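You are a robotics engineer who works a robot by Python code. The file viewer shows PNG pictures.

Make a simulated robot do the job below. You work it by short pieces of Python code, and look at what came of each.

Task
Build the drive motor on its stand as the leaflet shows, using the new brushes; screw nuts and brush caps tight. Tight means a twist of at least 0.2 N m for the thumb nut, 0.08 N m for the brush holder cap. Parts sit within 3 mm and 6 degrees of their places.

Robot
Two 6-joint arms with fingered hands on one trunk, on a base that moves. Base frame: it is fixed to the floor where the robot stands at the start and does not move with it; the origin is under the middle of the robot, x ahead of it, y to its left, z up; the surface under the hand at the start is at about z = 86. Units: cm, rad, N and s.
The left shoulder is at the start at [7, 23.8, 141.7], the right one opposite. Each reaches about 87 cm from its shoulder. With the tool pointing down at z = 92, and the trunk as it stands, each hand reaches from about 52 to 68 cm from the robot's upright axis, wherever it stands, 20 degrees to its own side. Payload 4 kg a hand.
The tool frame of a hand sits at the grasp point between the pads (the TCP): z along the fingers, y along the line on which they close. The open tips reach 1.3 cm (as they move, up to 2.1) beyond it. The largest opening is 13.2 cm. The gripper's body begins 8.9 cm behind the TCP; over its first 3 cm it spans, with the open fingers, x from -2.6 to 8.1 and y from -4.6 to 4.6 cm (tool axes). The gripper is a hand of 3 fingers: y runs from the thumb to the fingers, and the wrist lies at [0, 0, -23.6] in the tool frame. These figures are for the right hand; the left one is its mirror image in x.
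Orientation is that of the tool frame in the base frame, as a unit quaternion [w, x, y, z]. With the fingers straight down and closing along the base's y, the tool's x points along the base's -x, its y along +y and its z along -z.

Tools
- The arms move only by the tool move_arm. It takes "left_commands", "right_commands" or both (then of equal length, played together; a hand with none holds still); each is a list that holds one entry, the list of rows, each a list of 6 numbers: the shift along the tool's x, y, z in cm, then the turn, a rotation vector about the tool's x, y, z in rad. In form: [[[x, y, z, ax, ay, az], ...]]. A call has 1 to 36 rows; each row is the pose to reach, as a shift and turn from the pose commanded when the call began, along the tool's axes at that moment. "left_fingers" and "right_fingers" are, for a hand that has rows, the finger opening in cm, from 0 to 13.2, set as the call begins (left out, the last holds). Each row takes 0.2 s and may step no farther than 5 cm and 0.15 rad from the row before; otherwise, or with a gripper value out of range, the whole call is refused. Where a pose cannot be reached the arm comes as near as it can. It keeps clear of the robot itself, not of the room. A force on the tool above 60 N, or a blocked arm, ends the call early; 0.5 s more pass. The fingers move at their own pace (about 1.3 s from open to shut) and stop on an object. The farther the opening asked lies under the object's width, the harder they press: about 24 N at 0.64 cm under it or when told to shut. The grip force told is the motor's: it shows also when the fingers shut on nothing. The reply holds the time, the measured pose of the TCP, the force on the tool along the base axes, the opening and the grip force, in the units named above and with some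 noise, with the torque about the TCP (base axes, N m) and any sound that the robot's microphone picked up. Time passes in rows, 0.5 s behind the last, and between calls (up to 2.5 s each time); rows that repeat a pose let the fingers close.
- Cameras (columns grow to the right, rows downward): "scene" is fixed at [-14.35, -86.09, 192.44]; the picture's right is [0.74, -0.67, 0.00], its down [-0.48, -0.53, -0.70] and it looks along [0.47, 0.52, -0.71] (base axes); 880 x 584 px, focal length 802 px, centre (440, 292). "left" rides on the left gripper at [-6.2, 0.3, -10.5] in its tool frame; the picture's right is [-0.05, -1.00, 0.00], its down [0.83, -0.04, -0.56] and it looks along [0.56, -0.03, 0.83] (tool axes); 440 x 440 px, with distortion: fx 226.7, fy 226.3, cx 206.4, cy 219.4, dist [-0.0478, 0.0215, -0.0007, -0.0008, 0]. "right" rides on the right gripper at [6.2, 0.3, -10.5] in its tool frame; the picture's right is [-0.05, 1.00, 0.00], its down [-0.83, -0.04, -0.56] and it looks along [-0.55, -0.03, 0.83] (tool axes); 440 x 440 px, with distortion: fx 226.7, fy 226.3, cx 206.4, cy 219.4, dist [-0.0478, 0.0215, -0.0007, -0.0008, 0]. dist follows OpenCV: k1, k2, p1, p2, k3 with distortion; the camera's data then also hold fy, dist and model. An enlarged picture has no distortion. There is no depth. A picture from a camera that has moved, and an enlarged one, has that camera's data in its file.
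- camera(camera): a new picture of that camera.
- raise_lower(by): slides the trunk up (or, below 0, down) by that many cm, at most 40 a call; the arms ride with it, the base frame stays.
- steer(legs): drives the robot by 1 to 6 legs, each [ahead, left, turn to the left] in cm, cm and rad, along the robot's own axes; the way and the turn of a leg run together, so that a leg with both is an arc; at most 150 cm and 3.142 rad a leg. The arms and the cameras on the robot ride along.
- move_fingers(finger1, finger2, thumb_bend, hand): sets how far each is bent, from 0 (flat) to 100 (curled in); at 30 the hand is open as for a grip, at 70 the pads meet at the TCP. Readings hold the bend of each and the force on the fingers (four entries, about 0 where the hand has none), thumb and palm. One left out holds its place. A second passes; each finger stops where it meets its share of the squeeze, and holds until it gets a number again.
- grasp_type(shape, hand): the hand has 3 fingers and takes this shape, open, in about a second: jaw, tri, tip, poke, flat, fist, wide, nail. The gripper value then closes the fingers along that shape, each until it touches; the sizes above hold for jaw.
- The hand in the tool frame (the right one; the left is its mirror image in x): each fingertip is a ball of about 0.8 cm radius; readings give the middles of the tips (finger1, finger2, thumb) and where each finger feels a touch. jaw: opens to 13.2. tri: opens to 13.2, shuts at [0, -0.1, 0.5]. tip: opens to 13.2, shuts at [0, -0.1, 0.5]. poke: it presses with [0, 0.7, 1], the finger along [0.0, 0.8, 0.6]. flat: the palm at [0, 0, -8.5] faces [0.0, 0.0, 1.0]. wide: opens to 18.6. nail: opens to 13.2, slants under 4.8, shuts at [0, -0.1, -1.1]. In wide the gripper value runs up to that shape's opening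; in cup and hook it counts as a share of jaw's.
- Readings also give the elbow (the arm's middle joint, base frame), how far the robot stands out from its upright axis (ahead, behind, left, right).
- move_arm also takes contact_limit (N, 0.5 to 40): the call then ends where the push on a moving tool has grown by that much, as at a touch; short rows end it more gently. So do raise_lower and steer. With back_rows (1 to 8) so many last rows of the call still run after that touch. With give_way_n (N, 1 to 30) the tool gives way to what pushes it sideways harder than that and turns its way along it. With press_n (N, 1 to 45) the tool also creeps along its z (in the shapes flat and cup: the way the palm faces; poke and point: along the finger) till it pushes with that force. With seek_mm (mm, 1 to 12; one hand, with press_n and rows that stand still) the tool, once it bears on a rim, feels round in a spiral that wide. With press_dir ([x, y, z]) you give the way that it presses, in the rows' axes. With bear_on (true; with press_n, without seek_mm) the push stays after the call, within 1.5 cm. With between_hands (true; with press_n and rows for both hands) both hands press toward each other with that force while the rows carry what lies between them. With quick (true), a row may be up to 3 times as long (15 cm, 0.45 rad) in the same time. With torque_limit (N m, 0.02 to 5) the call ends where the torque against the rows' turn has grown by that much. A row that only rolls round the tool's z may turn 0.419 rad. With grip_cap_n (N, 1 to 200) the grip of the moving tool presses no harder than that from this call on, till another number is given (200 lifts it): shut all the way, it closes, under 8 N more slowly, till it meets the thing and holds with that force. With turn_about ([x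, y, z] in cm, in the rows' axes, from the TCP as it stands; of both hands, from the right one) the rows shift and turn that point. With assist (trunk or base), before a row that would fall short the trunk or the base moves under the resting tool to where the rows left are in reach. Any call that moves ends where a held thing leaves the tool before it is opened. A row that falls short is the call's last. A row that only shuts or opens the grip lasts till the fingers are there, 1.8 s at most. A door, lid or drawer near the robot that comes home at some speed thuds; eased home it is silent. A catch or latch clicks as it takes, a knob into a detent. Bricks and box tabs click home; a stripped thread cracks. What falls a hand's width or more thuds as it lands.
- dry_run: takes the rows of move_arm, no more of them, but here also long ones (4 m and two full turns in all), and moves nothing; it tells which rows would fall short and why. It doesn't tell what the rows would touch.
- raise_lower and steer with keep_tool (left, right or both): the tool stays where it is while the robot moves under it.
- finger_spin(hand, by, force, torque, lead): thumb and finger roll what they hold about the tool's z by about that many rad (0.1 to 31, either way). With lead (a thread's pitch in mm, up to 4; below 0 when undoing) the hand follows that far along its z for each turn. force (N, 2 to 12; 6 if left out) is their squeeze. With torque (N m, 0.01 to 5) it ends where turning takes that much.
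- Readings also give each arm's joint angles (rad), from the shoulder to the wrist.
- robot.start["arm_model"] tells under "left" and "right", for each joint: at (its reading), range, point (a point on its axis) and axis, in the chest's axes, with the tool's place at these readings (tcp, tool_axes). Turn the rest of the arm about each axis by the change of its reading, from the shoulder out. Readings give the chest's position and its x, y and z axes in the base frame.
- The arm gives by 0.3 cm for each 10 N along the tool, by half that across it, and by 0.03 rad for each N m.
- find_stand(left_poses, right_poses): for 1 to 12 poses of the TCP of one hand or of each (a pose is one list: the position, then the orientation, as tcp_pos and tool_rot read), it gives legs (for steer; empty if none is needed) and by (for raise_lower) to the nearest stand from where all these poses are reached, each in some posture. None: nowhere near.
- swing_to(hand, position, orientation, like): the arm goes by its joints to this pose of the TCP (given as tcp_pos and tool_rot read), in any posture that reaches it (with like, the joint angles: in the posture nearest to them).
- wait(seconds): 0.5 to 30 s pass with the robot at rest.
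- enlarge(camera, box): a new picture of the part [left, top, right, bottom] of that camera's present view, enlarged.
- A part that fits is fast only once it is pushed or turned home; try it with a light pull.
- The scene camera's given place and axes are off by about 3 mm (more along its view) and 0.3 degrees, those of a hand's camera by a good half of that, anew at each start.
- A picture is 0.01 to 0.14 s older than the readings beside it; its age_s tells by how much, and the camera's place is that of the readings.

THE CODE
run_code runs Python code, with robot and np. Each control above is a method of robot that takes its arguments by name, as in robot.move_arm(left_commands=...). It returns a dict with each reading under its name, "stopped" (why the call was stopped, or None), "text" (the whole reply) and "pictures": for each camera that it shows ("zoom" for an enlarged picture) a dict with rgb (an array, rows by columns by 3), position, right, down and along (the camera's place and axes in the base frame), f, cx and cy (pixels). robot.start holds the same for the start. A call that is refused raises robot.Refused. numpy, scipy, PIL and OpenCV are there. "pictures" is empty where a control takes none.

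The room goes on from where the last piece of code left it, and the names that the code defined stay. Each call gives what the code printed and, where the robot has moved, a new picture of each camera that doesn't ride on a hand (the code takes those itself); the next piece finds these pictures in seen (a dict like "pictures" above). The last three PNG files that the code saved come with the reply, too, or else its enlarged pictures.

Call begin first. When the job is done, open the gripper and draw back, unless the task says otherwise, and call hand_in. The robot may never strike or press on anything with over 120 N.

Request:
begin()

```text
The code runs in /workdir/runs/start0.
time_s: 0.0
left_tcp_pos: [61.98, 3.47, 98.57]
left_tool_rot: [-0.001, -0.001, 1.0, 0.001]
left_force: [-0.3, -0.5, -0.5]
left_wrist_torque: [0.02, 0.0, 0.0]
left_width: 13.2
left_grip_force: 0.0
left_shape: jaw
left_bend: [30.0, 30.0, 30.0]
left_finger forces: [0.0, 0.0, 0.0, 0.0, 0.2, 0.0]
left_fingertips: [[-1.24, 7.41, 0.53], [1.21, 7.47, 0.56], [0.03, -7.57, 0.41]]
left_joint angles: [0.84, -0.36, 0.0, 0.747, -0.239, -1.614, 1.834]
left_elbow: [31.16, 12.71, 124.12]
right_tcp_pos: [47.61, -37.13, 98.56]
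right_tool_rot: [-0.001, 0.001, 1.0, -0.001]
right_force: [-0.7, 0.0, -0.3]
right_wrist_torque: [0.02, -0.01, 0.0]
right_width: 13.2
right_grip_force: 0.0
right_shape: jaw
right_bend: [30.0, 30.0, 30.0]
right_finger forces: [0.0, 0.0, 0.0, 0.1, 0.1, 0.0]
right_fingertips: [[1.16, 7.34, 0.47], [-1.18, 7.44, 0.5], [0.01, -7.55, 0.43]]
right_joint angles: [0.241, 0.436, 0.0, 1.689, 0.452, -1.916, -1.518]
right_elbow: [16.77, -37.26, 114.49]
trunk travel left (down, up): [-86.3, 7.7]
robot x, y, heading: [-0.44, -0.06, 0.003]
stands out: [70.8, 23.5, 30.7, 45.7]
chest position: [0.3, -0.14, 141.66]
chest axes: [[1.0, 0.0, -0.0029], [0.0, 1.0, 0.0011], [0.0029, -0.0011, 1.0]]
at 0 s; pictures: scene
```

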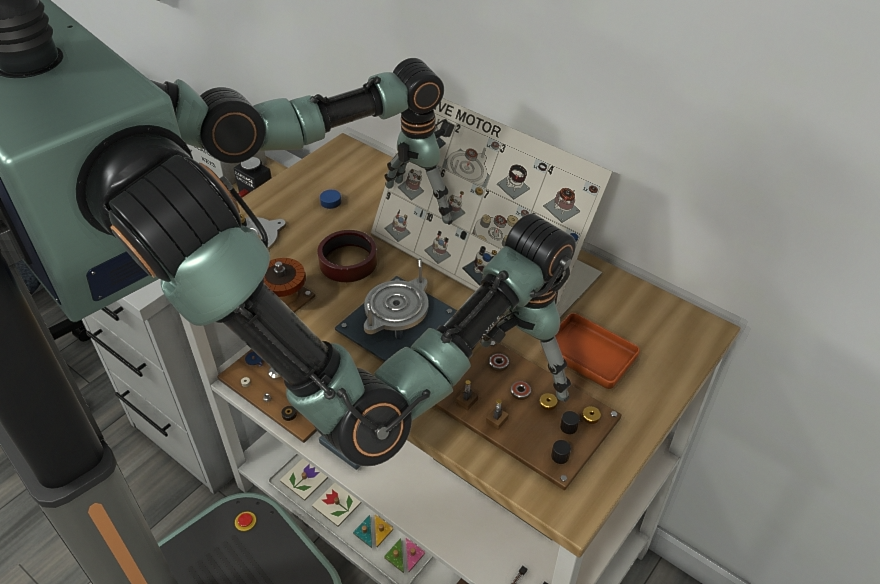

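```python
import numpy as np, json
from PIL import Image
print({k:v for k,v in robot.start.items() if k not in ('pictures','text')})
def save(p,name):
    Image.fromarray(np.asarray(p['rgb']).astype(np.uint8)).save(name)
r=robot.camera(camera='left'); print(r.keys()); p=r['pictures']['left']; print({k:v for k,v in p.items() if k!='rgb'}); save(p,'l.png')
r=robot.camera(camera='right'); save(r['pictures']['right'],'r.png')
r=robot.enlarge(camera='scene',box=[360,90,630,310]); print({k:v for k,v in r['pictures']['zoom'].items() if k!='rgb'}); save(r['pictures']['zoom'],'z.png')
```

```text
{'stopped': None, 'time_s': 0.0, 'left_tcp_pos': [61.98, 3.47, 98.57], 'left_tool_rot': [-0.001, -0.001, 1.0, 0.001], 'left_force': [-0.3, -0.5, -0.5], 'left_wrist_torque': [0.02, 0.0, 0.0], 'left_width': 13.2, 'left_grip_force': 0.0, 'left_shape': 'jaw', 'left_bend': [30.0, 30.0, 30.0], 'left_finger forces': [0.0, 0.0, 0.0, 0.0, 0.2, 0.0], 'left_fingertips': [[-1.24, 7.41, 0.53], [1.21, 7.47, 0.56], [0.03, -7.57, 0.41]], 'left_joint angles': [0.84, -0.36, 0.0, 0.747, -0.239, -1.614, 1.834], 'left_elbow': [31.16, 12.71, 124.12], 'right_tcp_pos': [47.61, -37.13, 98.56], 'right_tool_rot': [-0.001, 0.001, 1.0, -0.001], 'right_force': [-0.7, 0.0, -0.3], 'right_wrist_torque': [0.02, -0.01, 0.0], 'right_width': 13.2, 'right_grip_force': 0.0, 'right_shape': 'jaw', 'right_bend': [30.0, 30.0, 30.0], 'right_finger forces': [0.0, 0.0, 0.0, 0.1, 0.1, 0.0], 'right_fingertips': [[1.16, 7.34, 0.47], [-1.18, 7.44, 0.5], [0.01, -7.55, 0.43]], 'right_joint angles': [0.241, 0.436, 0.0, 1.689, 0.452, -1.916, -1.518], 'right_elbow': [16.77, -37.26, 114.49], 'trunk travel left (down, up)': [-86.3, 7.7], 'robot x, y, heading': [-0.44, -0.06, 0.003], 'stands out': [70.8, 23.5, 30.7, 45.7], 'chest position': [0.3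, -0.14, 141.66], 'chest axes': [[1.0, 0.0, -0.0029], [0.0, 1.0, 0.0011], [0.0029, -0.0011, 1.0]], 'arm_model': {'left': {'at': [0.83915, -0.36006, 0.00017, 0.74683, -0.23859, -1.6153, 1.83417], 'range': [[-1.15192, 2.96706], [-0.40143, 2.56563], [0.0, 0.0], [0.03491, 2.51327], [-2.86234, 2.86234], [-2.00713, 2.00713], [-3.00197, 3.00197]], 'point': [[6.59, 16.94, 0.04], [6.59, 23.92, 0.04], [13.3, 20.53, -5.95], [30.96, 12.61, -17.7], [40.65, 9.28, -20.1], [61.35, 3.73, -19.03], [61.38, 3.73, -24.53]], 'axis': [[0.0, -1.0, 0.0011], [0.666, 0.0008, 0.746], [0.0, 0.0, 0.0], [-0.2629, -0.9356, 0.2357], [-0.9647, 0.2585, -0.0497], [-0.2588, -0.9659, -0.0003], [-0.0051, 0.0011, 1.0]], 'slides': [False, False, False, False, False, False, False], 'tcp': [61.47, 3.71, -42.67], 'tool_axes': [[-1.0, -0.0015, -0.0051], [-0.0015, 1.0, -0.0011], [0.0051, -0.0011, -1.0]]}, 'right': {'at': [0.24068, 0.43686, 0.0, 1.68861, 0.45134, -1.91637, -1.51879], 'range': [[-1.15192, 2.96706], [-0.40143, 2.56563], [0.0, 0.0], [0.03491, 2.51327], [-2.86234, 2.86234], [-2.00713, 2.00713], [-3.00197, 3.00197]], 'point': [[6.59, -16.63, 0.08], [6.59, -23.61, 0.09], [8.69, -27.69, -8.36], [16.5, -37.2, -27.36], [26.96, -37.96, -26.43], [47.08, -36.88, -19.07], [47.1, -36.89, -24.57]], 'axis': [[0.0, -1.0, 0.0011], [-0.9705, -0.0003, -0.2412], [0.0, 0.0, 0.0], [-0.102, -0.9057, 0.4115], [0.9381, 0.0501, 0.3428], [0.0526, -0.9986, 0.002], [0.0044, -0.0018, -1.0]], 'slides': [False, False, False, False, False, False, False], 'tcp': [47.18, -36.92, -42.71], 'tool_axes': [[-1.0, -0.0007, -0.0044], [-0.0007, 1.0, -0.0018], [0.0044, -0.0018, -1.0]]}}}
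dict_keys(['stopped', 'text', 'taken', 'pictures'])
{'position': array([ 68.1 ,   3.88, 109.17]), 'right': array([ 5.320e-02, -9.986e-01, -7.000e-04]), 'down': array([-0.8307, -0.0446,  0.5548]), 'along': array([-0.5541, -0.0289, -0.832 ]), 'f': 226.7, 'cx': 206.4, 'cy': 219.4, 'fy': 226.3, 'dist': array([-0.0478,  0.0215, -0.0007, -0.0008,  0.    ]), 'model': 'radial', 'age_s': 0.038}
{'position': array([-14.35, -86.09, 192.44]), 'right': array([ 0.7407, -0.6718,  0.    ]), 'down': array([-0.4794, -0.5285, -0.7006]), 'along': array([ 0.4707,  0.5189, -0.7136]), 'f': 2129.6, 'cx': 294.0, 'cy': 536.2, 'age_s': 0.025}
at 0 s; pictures: l.png, r.png, z.png
```

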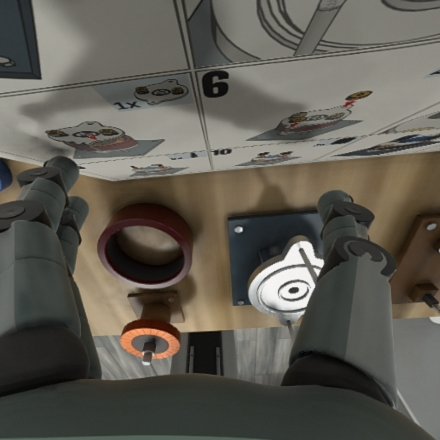

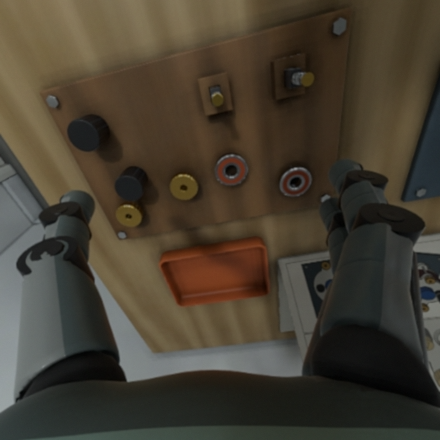

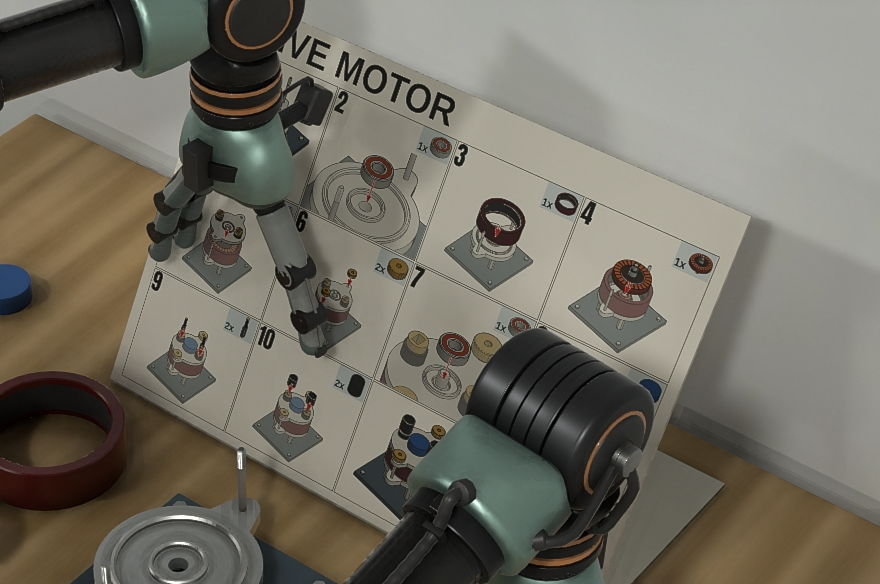

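```python
from scipy.spatial.transform import Rotation as Rot
import cv2
np.set_printoptions(precision=3,suppress=True,linewidth=160)
S={'last':robot.start}
def q2R(q): return Rot.from_quat([q[1],q[2],q[3],q[0]]).as_matrix()
def R2q(R):
    q=Rot.from_matrix(R).as_quat(); return [float(q[3]),float(q[0]),float(q[1]),float(q[2])]
def upd(r):
    if 'left_tcp_pos' in r: S['last']=r
    return r
def pose(h):
    r=S['last']; return np.array(r[h+'_tcp_pos'],float), q2R(r[h+'_tool_rot'])
def Rdown(yaw=0):
    # fingers down; yaw in deg about base z from the start orientation
    return Rot.from_euler('z',yaw,degrees=True).as_matrix()@np.diag([-1.,1,-1])
def mkrows(h,p,R=None,step=3.0,astep=0.12,n=None):
    p0,R0=pose(h)
    if R is None: R=R0
    d=R0.T@(np.array(p,float)-p0); rv=Rot.from_matrix(R0.T@R).as_rotvec()
    if n is None: n=int(max(1,np.ceil(np.linalg.norm(d)/step),np.ceil(np.linalg.norm(rv)/astep)))
    return [[float(x) for x in np.r_[d*(i+1)/n,rv*(i+1)/n]] for i in range(n)]
def brief(r,h):
    print(h,'t',r.get('time_s'),'pos',r[h+'_tcp_pos'],'rot',r[h+'_tool_rot'],'F',r[h+'_force'],'T',r[h+'_wrist_torque'],'w',r[h+'_width'],'g',r[h+'_grip_force'],'stopped',r['stopped'])
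def extra(r):
    ls=[l for l in r['text'].split('\n') if not l.startswith(('left_','right_','time_s','trunk travel','robot x','stands out','chest '))]
    if ls: print('   |',' | '.join(ls))
def mv(h,rows,fingers=None,quiet=False,**kw):
    a={h+'_commands':[rows]}
    if fingers is not None: a[h+'_fingers']=fingers
    r=upd(robot.move_arm(**a,**kw))
    if not quiet: brief(r,h); extra(r)
    return r
def goto(h,p,R=None,step=3.0,astep=0.12,fingers=None,quiet=False,**kw):
    while True:
        rows=mkrows(h,p,R,step,astep)
        if len(rows)<=36: return mv(h,rows,fingers,quiet,**kw)
        r=mv(h,rows[:36],fingers,quiet,**kw); fingers=None
        if r['stopped']: return r
def dry(h,p,R=None):
    r=robot.dry_run(**{h+'_commands':[mkrows(h,p,R,4.5,0.14)[:36]]}); print(r['text']); return r
def cam(c,name=None):
    p=robot.camera(camera=c)['pictures'][c]
    if name: save(p,name)
    return p
def zoom(c,box,name=None):
    p=robot.enlarge(camera=c,box=[int(b) for b in box])['pictures']['zoom']
    if name: save(p,name)
    return p
def ray(p,u,v):
    fy=p.get('fy',p['f'])
    if p.get('dist') is not None and np.any(p['dist']):
        K=np.array([[p['f'],0,p['cx']],[0,fy,p['cy']],[0,0,1]])
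        x,y=cv2.undistortPoints(np.array([[[u,v]]],float),K,np.array(p['dist'],float))[0,0]
    else: x,y=(u-p['cx'])/p['f'],(v-p['cy'])/fy
    d=np.array(p['along'])+x*np.array(p['right'])+y*np.array(p['down'])
    return np.array(p['position'],float), d/np.linalg.norm(d)
def onz(p,u,v,z):
    o,d=ray(p,u,v); return o+d*(z-o[2])/d[2]
def proj(p,X):
    X=np.atleast_2d(np.array(X,float))-p['position']
    x=X@p['right']/(X@p['along']); y=X@p['down']/(X@p['along'])
    if p.get('dist') is not None:
        k1,k2,p1,p2,k3=p['dist']; r2=x*x+y*y; s=1+k1*r2+k2*r2*r2+k3*r2**3
        x,y=x*s+2*p1*x*y+p2*(r2+2*x*x), y*s+p1*(r2+2*y*y)+2*p2*x*y
    return np.squeeze(np.c_[p['cx']+p['f']*x,p['cy']+p.get('fy',p['f'])*y])
def tri(obs):
    A=np.zeros((3,3));b=np.zeros(3);L=[]
    for p,u,v in obs:
        o,d=ray(p,u,v);M=np.eye(3)-np.outer(d,d);A+=M;b+=M@o;L.append((o,M))
    X=np.linalg.solve(A,b); return X,[round(float(np.linalg.norm(M@(X-o))),3) for o,M in L]
sc=robot.start['pictures']['scene']
for n,(u,v) in dict(stand=(396,320),ring=(347,262),tray=(595,350),leafBL=(373,233),corner=(740,327),cornerF=(580,553),blue=(330,202),backL=(343,133)).items(): print(n,onz(sc,u,v,86))
dry('left',[45,30,112]); dry('right',[35,-55,112])
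```

```text
stand [45.262 -8.602 86.   ]
ring [48.016  9.377 86.   ]
tray [ 66.31  -37.218  86.   ]
leafBL [57.046 12.599 86.   ]
corner [ 89.6   -51.098  86.   ]
cornerF [ 35.844 -60.117  86.   ]
blue [56.54  26.264 86.   ]
backL [73.83  44.445 86.   ]
left hand would fall short: row 1, 2, 3, 4, 5, 6, 7, 8 (row 1: the arm would meet the robot's body; short by 3.3 cm and 0.0 rad; no clear posture reaches the last pose from here; it does with the base 10.0 cm ahead and 0.0 to the left; it does with the tool turned by [-0.262, 0.0, 0.0] rad about the base axes; with assist the robot looks for a place from which the rows are in reach)
left fingertips at the last pose, as now bent (base frame): [[46.1, 37.6, 111.6], [43.7, 37.6, 111.6], [44.9, 22.7, 111.7]]
right hand would fall short: row 5, 6 (row 5: the arm can't take that pose from this posture; short by 4.4 cm and 0.0 rad; the last pose is in reach with the trunk moved by -30.0 cm; with assist the robot looks for a place from which the rows are in reach)
right fingertips at the last pose, as now bent (base frame): [[33.9, -47.6, 111.6], [36.3, -47.6, 111.6], [35.1, -62.5, 111.7]]
at 0 s; pictures: scene
```

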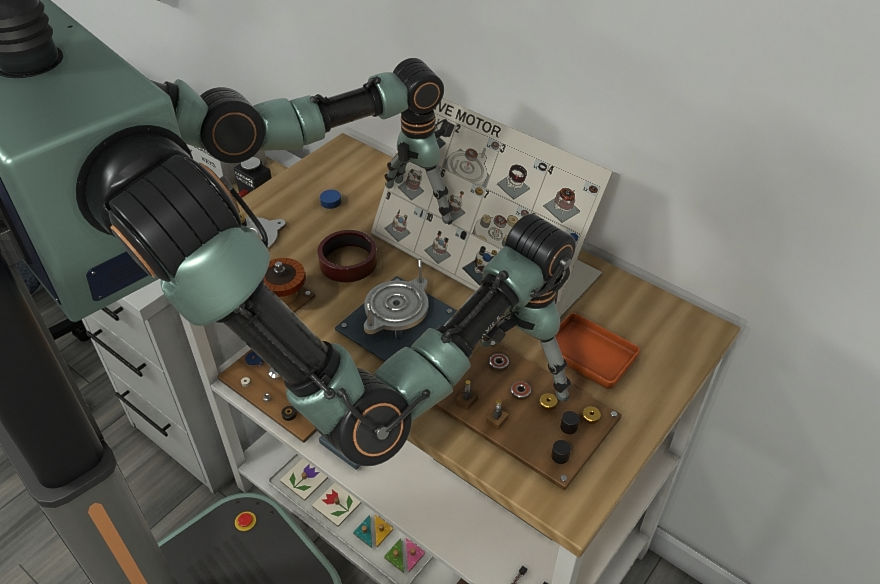

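```python
from scipy.optimize import least_squares
AM=robot.start['arm_model']
def fk(h,q,chest=None):
    m=AM[h]; R=np.eye(3); t=np.zeros(3); pts=[]
    for i in range(7):
        a=np.array(m['axis'][i]); c=np.array(m['point'][i]); pts.append(R@c+t)
        if np.linalg.norm(a)<.5: continue
        Ri=Rot.from_rotvec(a/np.linalg.norm(a)*(q[i]-m['at'][i])).as_matrix()
        t=t+R@(c-Ri@c); R=R@Ri
    P=R@np.array(m['tcp'])+t; T=R@np.array(m['tool_axes']).T
    r=S['last']
    C=np.array(r['chest axes']).T; cp=np.array(r['chest position'],float)
    if chest is not None: cp=np.array(chest,float)
    return C@P+cp, C@T, [C@p+cp for p in pts]
def ik(h,p,R,q0=None,chest=None):
    if q0 is None: q0=S['last'][h+'_joint angles']
    idx=[0,1,3,4,5,6]; rg=np.array(AM[h]['range'])[idx]
    def f(x):
        q=np.zeros(7);q[idx]=x;P,T,_=fk(h,q,chest)
        return np.r_[P-p,20*Rot.from_matrix(T@R.T).as_rotvec()]
    s=least_squares(f,np.clip(np.array(q0)[idx],rg[:,0]+1e-3,rg[:,1]-1e-3),bounds=(rg[:,0],rg[:,1]))
    q=np.zeros(7);q[idx]=s.x
    return q,float(np.linalg.norm(s.fun))
for h in ('left','right'): print(fk(h,S['last'][h+'_joint angles'])[:2])
for h,p in [('left',[56,10,99]),('left',[55,35,100]),('left',[45,45,102]),('right',[30,-60,100]),('right',[20,-65,100]),('right',[45,-8,95]),('left',[45,-8,95]),('left',[48,9,92])]:
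    print(h,p,ik(h,np.array(p),Rdown()))
dry('left',[58,12,99]);dry('right',[25,-62,100])
```

```text
(array([61.72 ,  3.623, 98.867]), array([[-1.   , -0.001,  0.005],
       [-0.001,  1.   ,  0.   ],
       [-0.005,  0.   , -1.   ]]))
(array([ 47.386, -36.949,  98.785]), array([[-1.   , -0.001,  0.003],
       [-0.   ,  1.   ,  0.001],
       [-0.003,  0.001, -1.   ]]))
left [56, 10, 99] (array([ 0.537, -0.321,  0.   ,  1.288, -0.285, -1.837,  1.662]), 1.4546214522640621e-11)
left [55, 35, 100] (array([ 0.501,  0.28 ,  0.   ,  1.394,  0.259, -1.902,  1.519]), 4.8323907599113975e-12)
left [45, 45, 102] (array([ 0.178,  0.755,  0.   ,  1.699,  0.775, -1.842,  1.662]), 6.017461393757699e-13)
right [30, -60, 100] (array([-0.611,  1.57 ,  0.   ,  1.5  ,  1.636, -1.09 , -1.665]), 3.547527189758199)
right [20, -65, 100] (array([-0.811,  1.57 ,  0.   ,  1.145,  2.014, -1.121, -2.172]), 7.40676816879157)
right [45, -8, 95] (array([ 0.187, -0.401,  0.   ,  1.631, -0.335, -1.854, -1.576]), 2.1196127543520427)
left [45, -8, 95] (array([ 0.53 , -0.401,  0.   ,  0.99 ,  0.003, -1.742,  1.815]), 10.252064861298946)
left [48, 9, 92] (array([ 0.228, -0.401,  0.   ,  1.486, -0.394, -1.722,  1.605]), 0.038777984502231536)
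every row is in reach
left fingertips at the last pose, as now bent (base frame): [[59.1, 19.5, 98.7], [56.7, 19.5, 98.7], [57.9, 4.6, 98.8]]
right hand would fall short: row 5, 6, 7, 8 (row 5: the arm can't take that pose from this posture; short by 3.3 cm and 0.0 rad; no clear posture reaches the last pose from here; it does with the base -20.0 cm ahead and 0.0 to the left; it does with the tool turned by [0.0, 0.524, 0.0] rad about the base axes; with assist the robot looks for a place from which the rows are in reach)
right fingertips at the last pose, as now bent (base frame): [[23.9, -54.6, 99.6], [26.3, -54.6, 99.6], [25.1, -69.5, 99.7]]
at 0 s; pictures: scene
```

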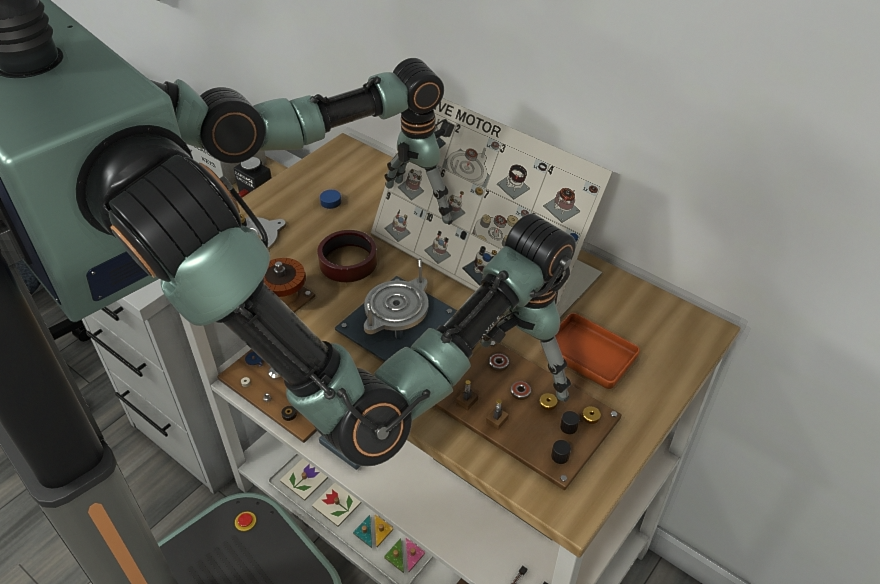

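```python
r=upd(robot.raise_lower(by=7)); brief(r,'left')
goto('left',[57,11,105.5],Rdown())
goto('left',[54,36,106],Rdown())
r=upd(robot.steer(legs=[[-20,0,0]])); print(r['text'])
```

```text
left t 1.4 pos [61.96, 3.46, 105.67] rot [-0.002, -0.001, 1.0, 0.001] F [0.1, -0.1, 0.3] T [0.02, -0.02, 0.01] w 13.2 g 0.0 stopped None
left t 2.2 pos [61.96, 3.56, 105.78] rot [-0.002, 0.0, 1.0, 0.0] F [-0.1, 0.3, -0.9] T [-0.02, 0.0, -0.02] w 13.2 g 0.1 stopped stopped in row 2 (left hand): the arm was blocked; the commanded pose is now the measured one
   | left hand out of reach, approached as far as the arm can: row 1 (row 1: the arm would meet the robot's body; short by 1.1 cm and 0.0 rad) | left joints allow a turn about the tool's z of: [4.712, -1.047] | the left upper arm leant on something, up to 148 N | hardest press of base, trunk or arm so far: 134 N | stops so far: 1 | stopped in row 2 (left hand): the arm was blocked; the commanded pose is now the measured one
left t 5.7 pos [53.92, 36.44, 106.33] rot [0.003, -0.001, 1.0, 0.003] F [-0.3, 0.0, 1.0] T [-0.01, 0.01, 0.0] w 13.2 g 0.0 stopped None
   | left joints allow a turn about the tool's z of: [4.538, -1.396] | hardest press of base, trunk or arm so far: 134 N | stops so far: 1
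time_s: 8.0
left_tcp_pos: [33.31, 36.38, 106.29]
left_tool_rot: [0.004, -0.001, 1.0, 0.001]
left_force: [0.2, 0.2, 0.8]
left_wrist_torque: [0.01, -0.02, -0.03]
left_width: 13.2
left_grip_force: 0.0
left_shape: jaw
left_bend: [30.0, 30.0, 30.0]
left_finger forces: [0.0, 0.0, 0.1, 0.0, 0.0, 0.0]
left_fingertips: [[-1.24, 7.41, 0.53], [1.21, 7.47, 0.56], [0.03, -7.57, 0.41]]
left_joint angles: [0.442, 0.33, 0.0, 1.452, 0.314, -1.89, 1.531]
left_elbow: [2.45, 34.27, 122.78]
right_tcp_pos: [27.45, -37.0, 105.66]
right_tool_rot: [-0.001, 0.0, 1.0, -0.001]
right_force: [0.3, -0.1, 0.4]
right_wrist_torque: [0.0, -0.01, 0.02]
right_width: 13.2
right_grip_force: 0.1
right_shape: jaw
right_bend: [30.0, 30.0, 30.0]
right_finger forces: [0.0, 0.1, 0.0, 0.0, 0.0, 0.0]
right_fingertips: [[1.16, 7.34, 0.47], [-1.18, 7.44, 0.5], [0.01, -7.55, 0.43]]
right_joint angles: [0.241, 0.435, 0.0, 1.684, 0.45, -1.916, -1.52]
right_elbow: [-2.94, -37.13, 121.43]
trunk travel left (down, up): [-93.3, 0.7]
robot x, y, heading: [-19.92, 0.21, 0.002]
stands out: [62.3, 23.5, 44.7, 45.6]
chest position: [-19.99, -0.01, 148.64]
chest axes: [[1.0, 0.0012, -0.0011], [-0.0012, 1.0, 0.0001], [0.0011, -0.0001, 1.0]]
hardest press of base, trunk or arm so far: 134 N
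stops so far: 1
at 8 s; hardest press of base, trunk or arm so far: 134 N; pictures: scene
```

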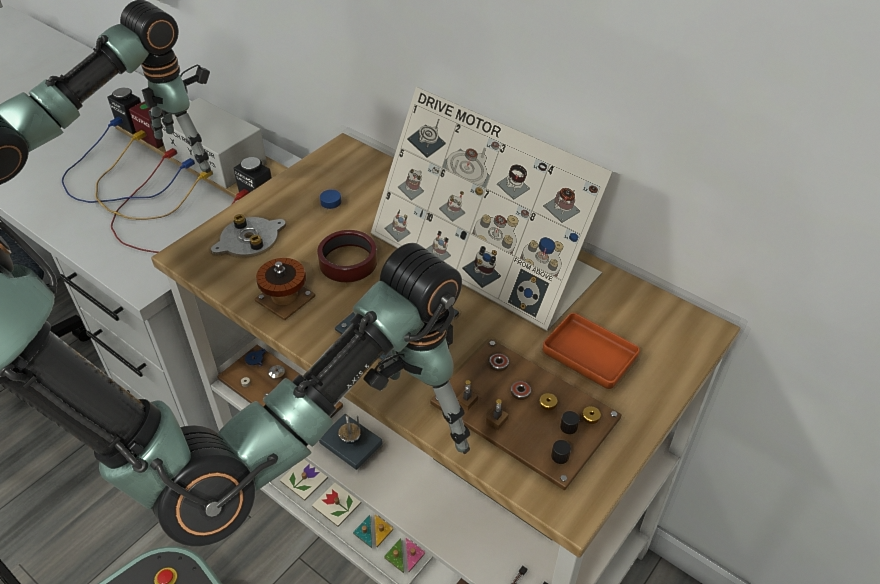

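```python
def check(h,p,R,nseg=8):
    p0,R0=pose(h); q=S['last'][h+'_joint angles']; rv=Rot.from_matrix(R0.T@R).as_rotvec(); out=[]
    for i in range(1,nseg+1):
        q,e=ik(h,p0+(np.array(p)-p0)*i/nseg,R0@Rot.from_rotvec(rv*i/nseg).as_matrix(),q); out.append((q,e))
    return out
class Unsafe(Exception): pass
def safe_rows(h,rows):
    r=robot.dry_run(**{h+'_commands':[rows]})
    if 'every row is in reach' not in r['text']: raise Unsafe(r['text'])
Q2MIN=-0.15
def goto(h,p,R=None,step=3.0,astep=0.12,fingers=None,quiet=False,**kw):
    if R is None: R=pose(h)[1]
    c=check(h,p,R); q2=min(x[0][1] for x in c)
    if q2<Q2MIN and q2<S['last'][h+'_joint angles'][1]-0.005: raise Unsafe('q2 %.2f'%q2)
    while True:
        rows=mkrows(h,p,R,step,astep)
        safe_rows(h,rows[:36])
        if len(rows)<=36: return mv(h,rows,fingers,quiet,**kw)
        r=mv(h,rows[:36],fingers,quiet,**kw); fingers=None
        if r['stopped']: return r
zoom('scene',[395,85,540,200],'a.png'); zoom('scene',[480,135,625,250],'b.png'); zoom('scene',[450,200,600,330],'c.png')
```

```text
at 8 s; hardest press of base, trunk or arm so far: 134 N; pictures: a.png, b.png, c.png
```

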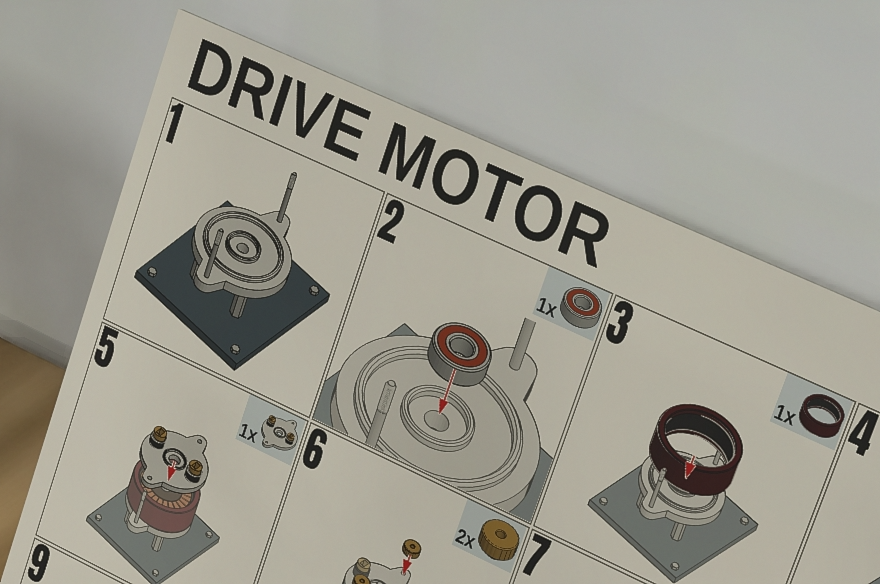

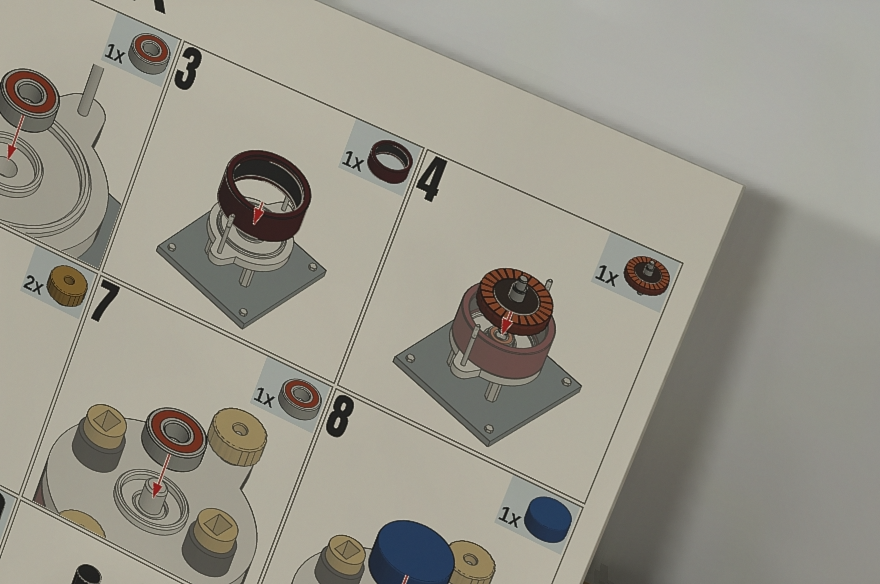

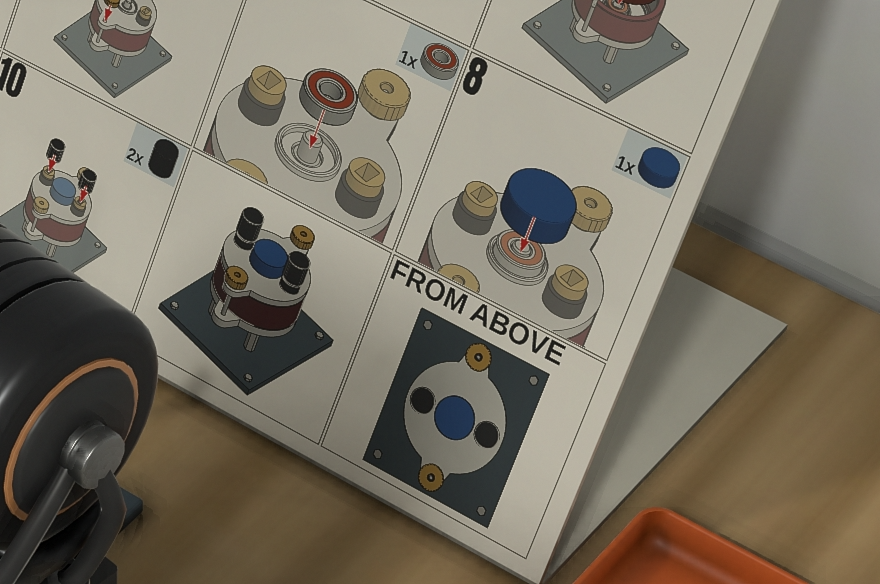

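```python
r=upd(robot.steer(legs=[[-17,0,0]])); brief(r,'right'); extra(r)
zoom('scene',[370,150,510,275],'a.png'); zoom('scene',[200,180,390,325],'b.png'); zoom('scene',[425,325,635,495],'c.png')
```

```text
right t 10.1 pos [10.19, -37.05, 105.61] rot [-0.001, 0.001, 1.0, -0.001] F [-0.4, -0.5, -0.3] T [0.0, -0.02, 0.03] w 13.2 g 0.0 stopped None
   | hardest press of base, trunk or arm so far: 134 N | stops so far: 1
at 10 s; hardest press of base, trunk or arm so far: 134 N; pictures: scene, a.png, b.png, c.png
```

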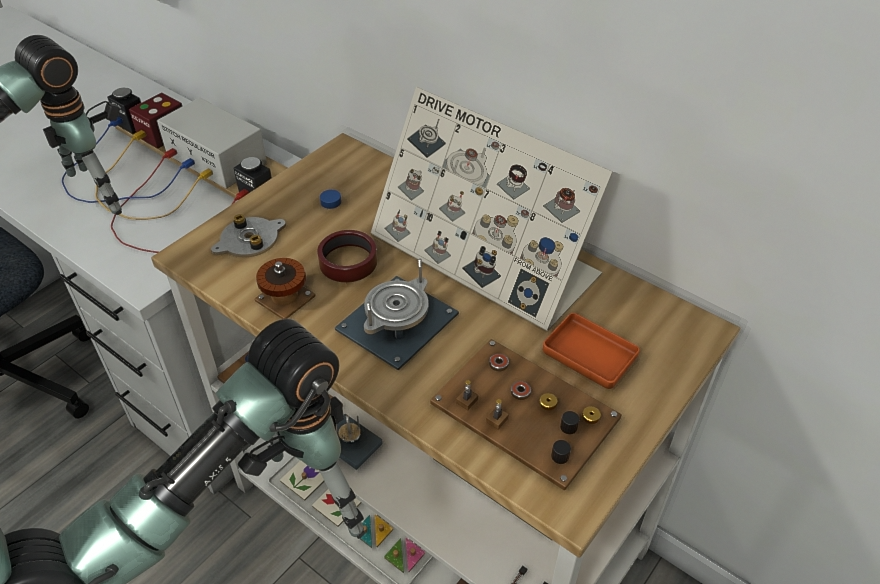

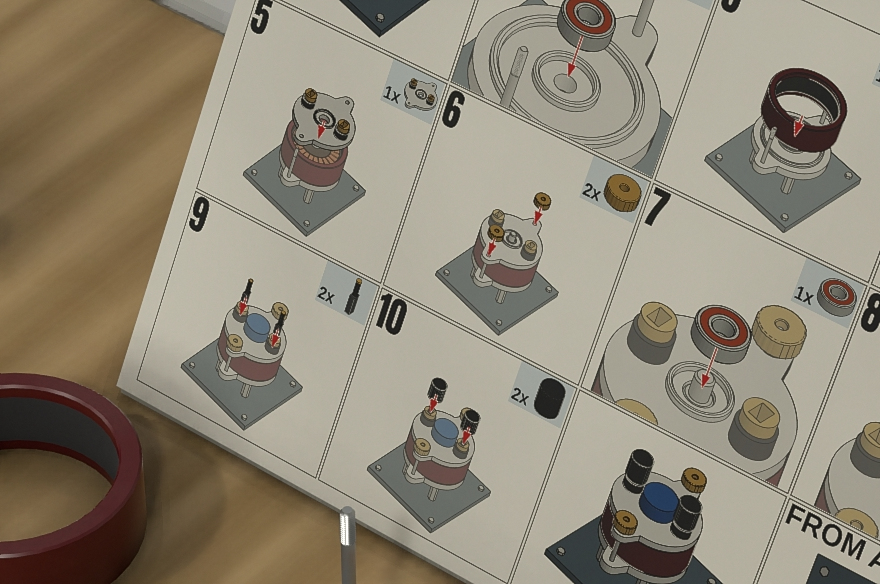

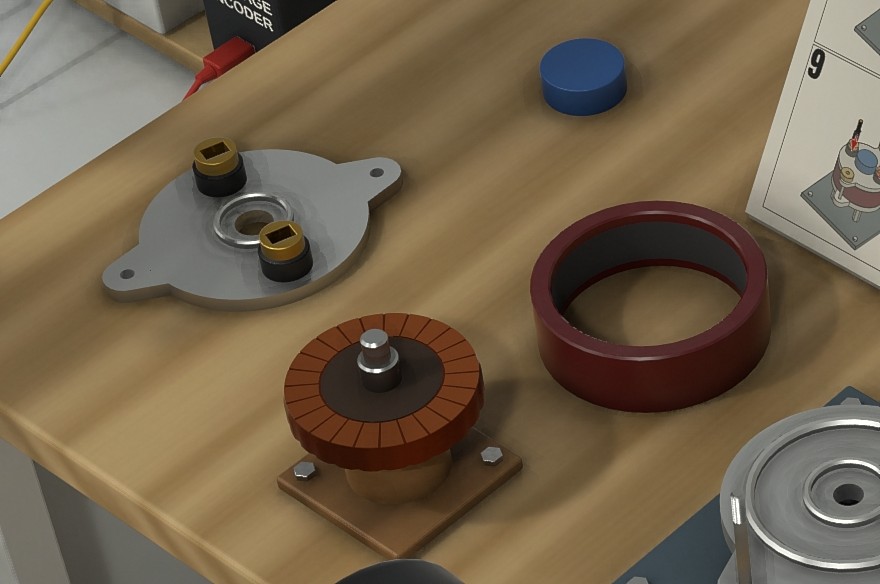

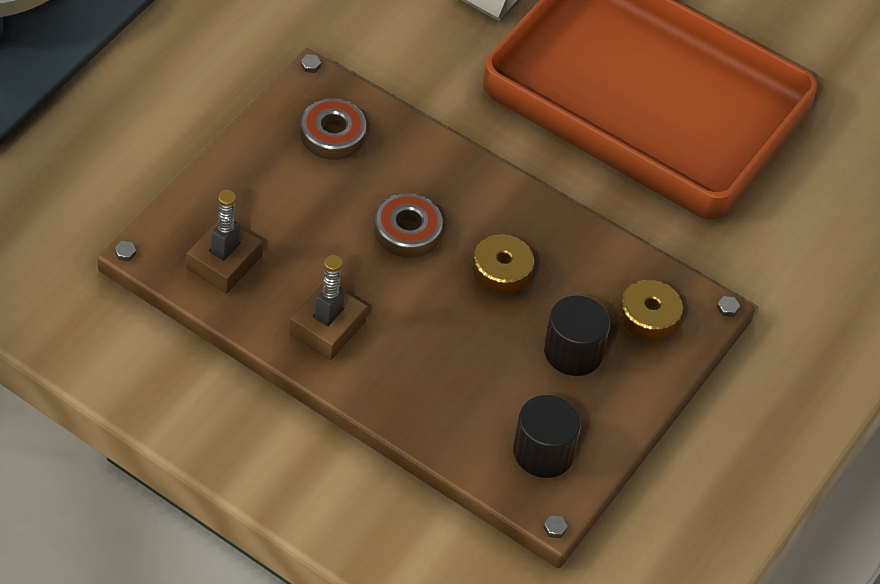

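```python
Z={}
Z['stand']=zoom('scene',[330,255,470,370],'a.png')
Z['brush']=zoom('scene',[445,345,545,432],'b.png')
Z['nuts']=zoom('scene',[525,385,625,470],'c.png')
Z['left']=zoom('scene',[200,180,390,325])
Z['plate']=zoom('scene',[205,200,295,265]);Z['rotor']=zoom('scene',[240,245,330,320]);Z['ring']=zoom('scene',[305,180,395,290])
Z['board']=zoom('scene',[425,325,635,495]); Z['full']=cam('scene')
for k in Z: print(k,Z[k]['f'],Z[k]['cx'],Z[k]['cy'])
```

```text
stand 4074.1 643.1 187.9
brush 5385.3 70.8 -355.8
nuts 5512.0 -487.5 -639.0
left 3231.2 1024.0 451.1
plate 7208.0 2147.1 826.6
rotor 6247.0 1646.9 366.0
ring 4259.3 917.8 594.6
board 2756.0 130.8 -113.4
full 802.3 440.0 292.0
at 10 s; hardest press of base, trunk or arm so far: 134 N; pictures: a.png, b.png, c.png
```

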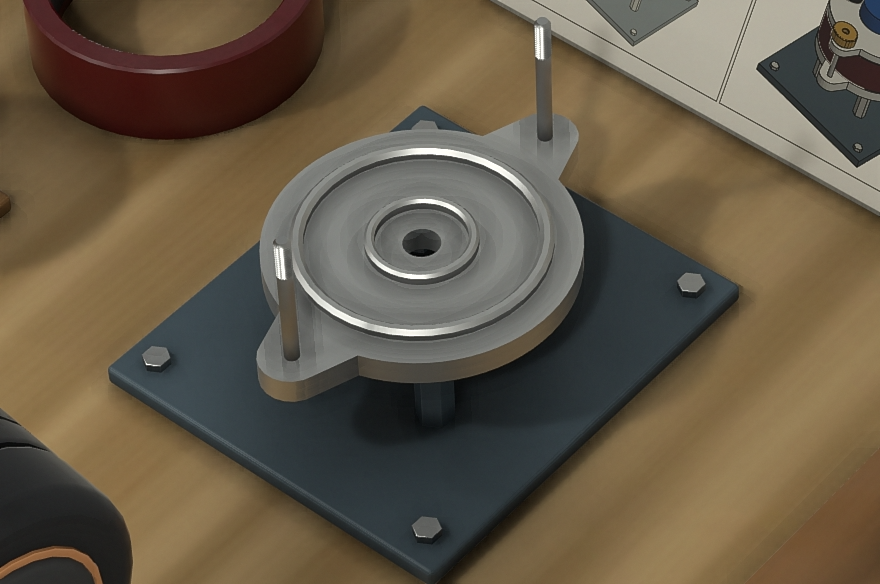

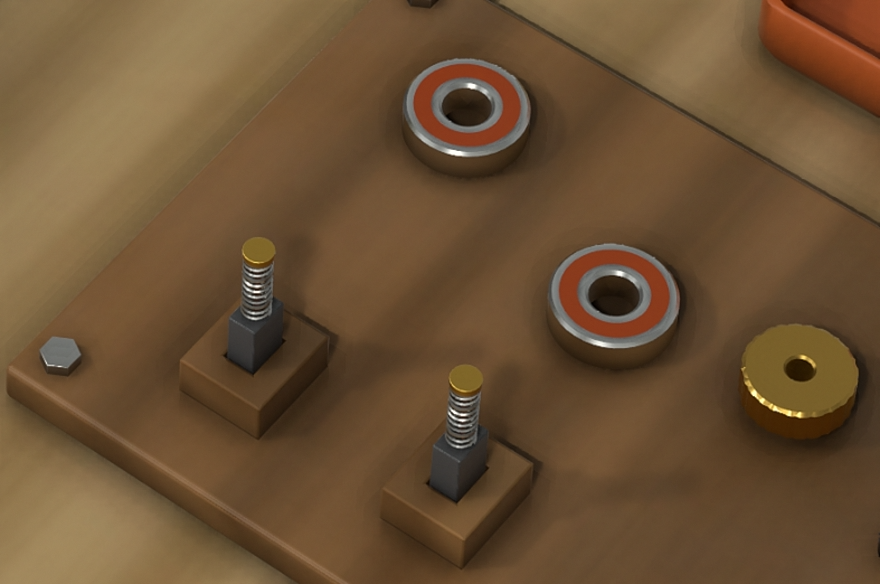

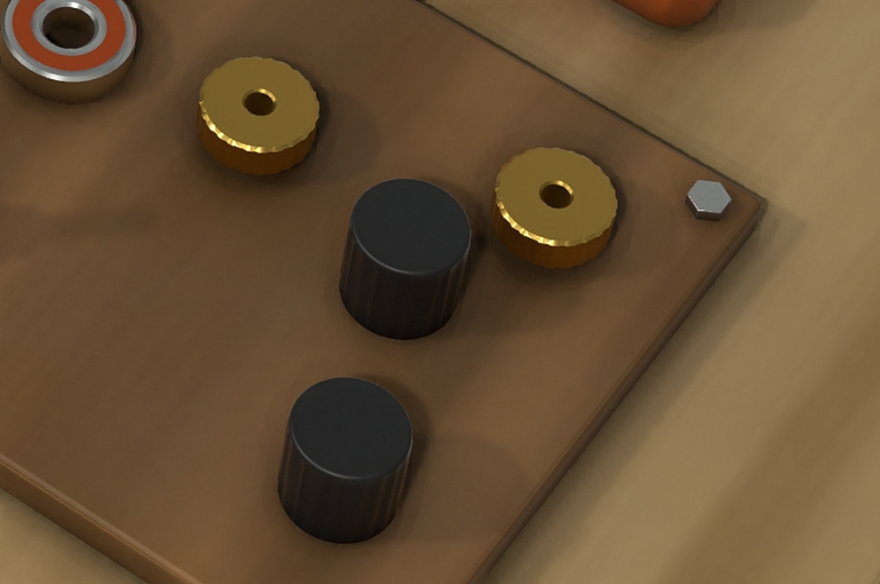

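```python
f=Z['full']
for n,(u,v,z) in dict(tableFL=(153,258,86),deskCorner=(147,312,75),deskFoot=(213,490,0),tableLeg=(243,490,0),chair=(77,412,0),leafBL=(373,233,86),leafBR=(546,329,86),leafTL=(417,88,108),leafTR=(612,172,108)).items(): print(n,onz(f,u,v,z))
p=Z['stand']
for n,(u,v,z) in dict(boltL=(156,355,87),boltF=(427,526,87),boltR=(691,283,87),c=(422,241,91),stud1=(291,358,91),stud2=(545,138,91)).items(): print(n,onz(p,u,v,z))
p=Z['brush']
for n,(u,v,z) in dict(b1=(467,104,88),b2=(614,292,88),br1=(258,250,92),br2=(465,379,92),n1=(800,369,88)).items(): print(n,onz(p,u,v,z))
p=Z['nuts']
for n,(u,v,z) in dict(n1=(259,102,88),n2=(556,194,88),c1=(410,226,90),c2=(350,427,90)).items(): print(n,onz(p,u,v,z))
p=Z['left']
for n,(u,v,z) in dict(blue=(583,65,87.8),ring=(649,280,90),rotor=(374,338,95),plate=(253,221,87),h1=(127,274,86.8),h2=(377,173,86.8)).items(): print(n,onz(p,u,v,z))
for dz in (60,54,48,42):
    print('chest above tcp',dz)
    for y in (-16,-20,-24,-30,-36,-42,-48,-54):
        s=''
        for x in range(36,72,3):
            q,e=ik('right',np.array([x,y,148.6-dz]),Rdown(),[0.24,0.3,0,1.5,0.3,-1.8,-1.5],chest=[0,0,148.6])
            s+=' %5.2f'%q[1] if e<0.01 and q[3]>0.3 and abs(q[5])<1.97 else '    . '
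        print(y,s)
print(list(range(36,72,3)))
```

```text
tableFL [20.831 35.556 86.   ]
deskCorner [15.89  34.563 75.   ]
deskFoot [16.653 39.5    0.   ]
tableLeg [22.665 34.047 -0.   ]
chair [ 0.668 88.813  0.   ]
leafBL [57.046 12.599 86.   ]
leafBR [ 63.628 -28.188  86.   ]
leafTL [ 75.752  19.967 108.   ]
leafTR [ 82.904 -23.132 108.   ]
boltL [37.136 -4.057 87.   ]
boltF [ 39.157 -16.318  87.   ]
boltR [ 53.283 -14.059  87.   ]
c [45.197 -9.109 91.   ]
stud1 [ 38.452 -10.316  91.   ]
stud2 [51.654 -8.17  91.   ]
b1 [ 51.043 -28.787  88.   ]
b2 [ 49.495 -35.359  88.   ]
br1 [ 41.74  -30.814  92.   ]
br2 [ 42.686 -36.737  92.   ]
n1 [ 51.124 -39.964  88.   ]
n1 [ 51.145 -39.95   88.   ]
n2 [ 54.277 -46.346  88.   ]
c1 [ 49.844 -45.468  90.   ]
c2 [ 44.83  -48.133  90.   ]
blue [56.568 25.835 87.8  ]
ring [47.753  8.529 90.   ]
rotor [33.513  9.012 95.   ]
plate [37.774 27.79  87.   ]
h1 [31.234 28.806 86.8  ]
h2 [44.452 26.924 86.8  ]
chest above tcp 60
-16  -0.24 -0.22 -0.20 -0.18 -0.17 -0.15 -0.14 -0.13    .     .     .     . 
-20  -0.12 -0.11 -0.10 -0.09 -0.08 -0.07 -0.07 -0.06    .     .     .     . 
-24   0.01  0.01  0.01  0.01  0.01  0.01  0.01  0.01    .     .     .     . 
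-30   0.20  0.18  0.17  0.15  0.14  0.13  0.12  0.11    .     .     .     . 
-36   0.37  0.34  0.31  0.29  0.26  0.24  0.22  0.20    .     .     .     . 
-42   0.52  0.48  0.44  0.40  0.37  0.34  0.31    .     .     .     .     . 
-48   0.64  0.59  0.54  0.50  0.46  0.42    .     .     .     .     .     . 
-54   0.72  0.66  0.61  0.57  0.52    .     .     .     .     .     .     . 
chest above tcp 54
-16  -0.30 -0.27 -0.24 -0.22 -0.19 -0.18 -0.16 -0.14 -0.13    .     .     . 
-20  -0.14 -0.13 -0.12 -0.10 -0.09 -0.09 -0.08 -0.07 -0.06    .     .     . 
-24   0.01  0.01  0.01  0.01  0.01  0.01  0.01  0.01  0.01    .     .     . 
-30   0.25  0.22  0.20  0.18  0.16  0.15  0.13  0.12  0.11    .     .     . 
-36   0.46  0.42  0.38  0.34  0.31  0.28  0.25  0.23  0.21    .     .     . 
-42   0.65  0.58  0.53  0.48  0.43  0.39  0.36  0.32    .     .     .     . 
-48   0.78  0.71  0.64  0.58  0.53  0.48  0.44  0.40    .     .     .     . 
-54   0.87  0.79  0.72  0.66  0.60  0.55    .     .     .     .     .     . 
chest above tcp 48
-16  -0.37 -0.32 -0.29 -0.25 -0.22 -0.20 -0.18 -0.16 -0.15 -0.13    .     . 
-20  -0.18 -0.16 -0.14 -0.12 -0.11 -0.10 -0.09 -0.08 -0.07 -0.06    .     . 
-24   0.02  0.02  0.01  0.01  0.01  0.01  0.01  0.01  0.01  0.01    .     . 
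-30   0.31  0.27  0.24  0.21  0.19  0.17  0.15  0.14  0.12  0.11    .     . 
-36   0.58  0.51  0.45  0.40  0.35  0.32  0.28  0.25  0.23  0.21    .     . 
-42   0.81  0.71  0.62  0.55  0.49  0.44  0.40  0.36  0.32    .     .     . 
-48   0.98  0.86  0.76  0.68  0.61  0.54  0.49  0.44  0.40    .     .     . 
-54   1.08  0.95  0.84  0.76  0.68  0.62  0.56  0.50    .     .     .     . 
chest above tcp 42
-16     .     .     .     .     .  -0.22 -0.20 -0.18 -0.16 -0.14 -0.13    . 
-20     .     .     .     .     .     .  -0.10 -0.09 -0.08 -0.07 -0.06    . 
-24     .     .     .     .     .     .   0.01  0.01  0.01  0.01  0.01    . 
-30     .     .     .     .     .     .   0.17  0.15  0.13  0.12  0.11    . 
-36   0.72  0.61  0.53  0.46  0.40  0.35  0.31  0.28  0.25  0.22  0.20    . 
-42   1.02  0.86  0.73  0.64  0.56  0.49  0.44  0.39  0.35  0.32    .     . 
-48   1.28  1.04  0.89  0.77  0.68  0.61  0.54  0.49  0.44    .     .     . 
-54   1.48  1.14  0.98  0.86  0.76  0.68  0.61  0.55    .     .     .     . 
[36, 39, 42, 45, 48, 51, 54, 57, 60, 63, 66, 69]
at 10 s; hardest press of base, trunk or arm so far: 134 N; pictures: none, as the robot has not moved
```

```python
def basepose():
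    r=S['last']; c=r['chest position']; ax=r['chest axes'][0]
    return np.array([c[0],c[1],np.arctan2(ax[1],ax[0])])
HD=0.16
def base_to(x,y,hd=HD,**kw):
    b=basepose(); legs=[]
    # distance to the table's front edge must stay >= 30
    dist=-((x-20.83)*0.988+(y-35.56)*0.155)
    if dist<30: raise Unsafe('too near the table %.1f'%dist)
    if abs(hd-b[2])>0.02: legs.append([0,0,float(hd-b[2])]); b[2]=hd
    d=np.array([x-b[0],y-b[1]]); c,s=np.cos(b[2]),np.sin(b[2])
    legs.append([float(c*d[0]+s*d[1]),float(-s*d[0]+c*d[1]),0])
    r=upd(robot.steer(legs=legs,**kw)); print('base',basepose(),r['robot x, y, heading'],'stopped',r['stopped'],'L',r['left_tcp_pos'],'R',r['right_tcp_pos']); extra(r); return r
def extra(r):
    ls=[l for l in r['text'].split('\n') if not l.startswith(('left_','right_','time_s','trunk travel','robot x','stands out','chest ','hardest press of base, trunk or arm so far: 134'))]
    if ls: print('   |',' | '.join(ls))
base_to(-8,-5)
cam('right','a.png')
```

```text
base [-8.2   -5.14   0.162] [-8.69, -5.11, 0.164] stopped None L [38.63, 39.43, 106.24] R [44.42, -34.08, 105.57]
   | stops so far: 1
at 14 s; hardest press of base, trunk or arm so far: 134 N; pictures: scene, a.png
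```

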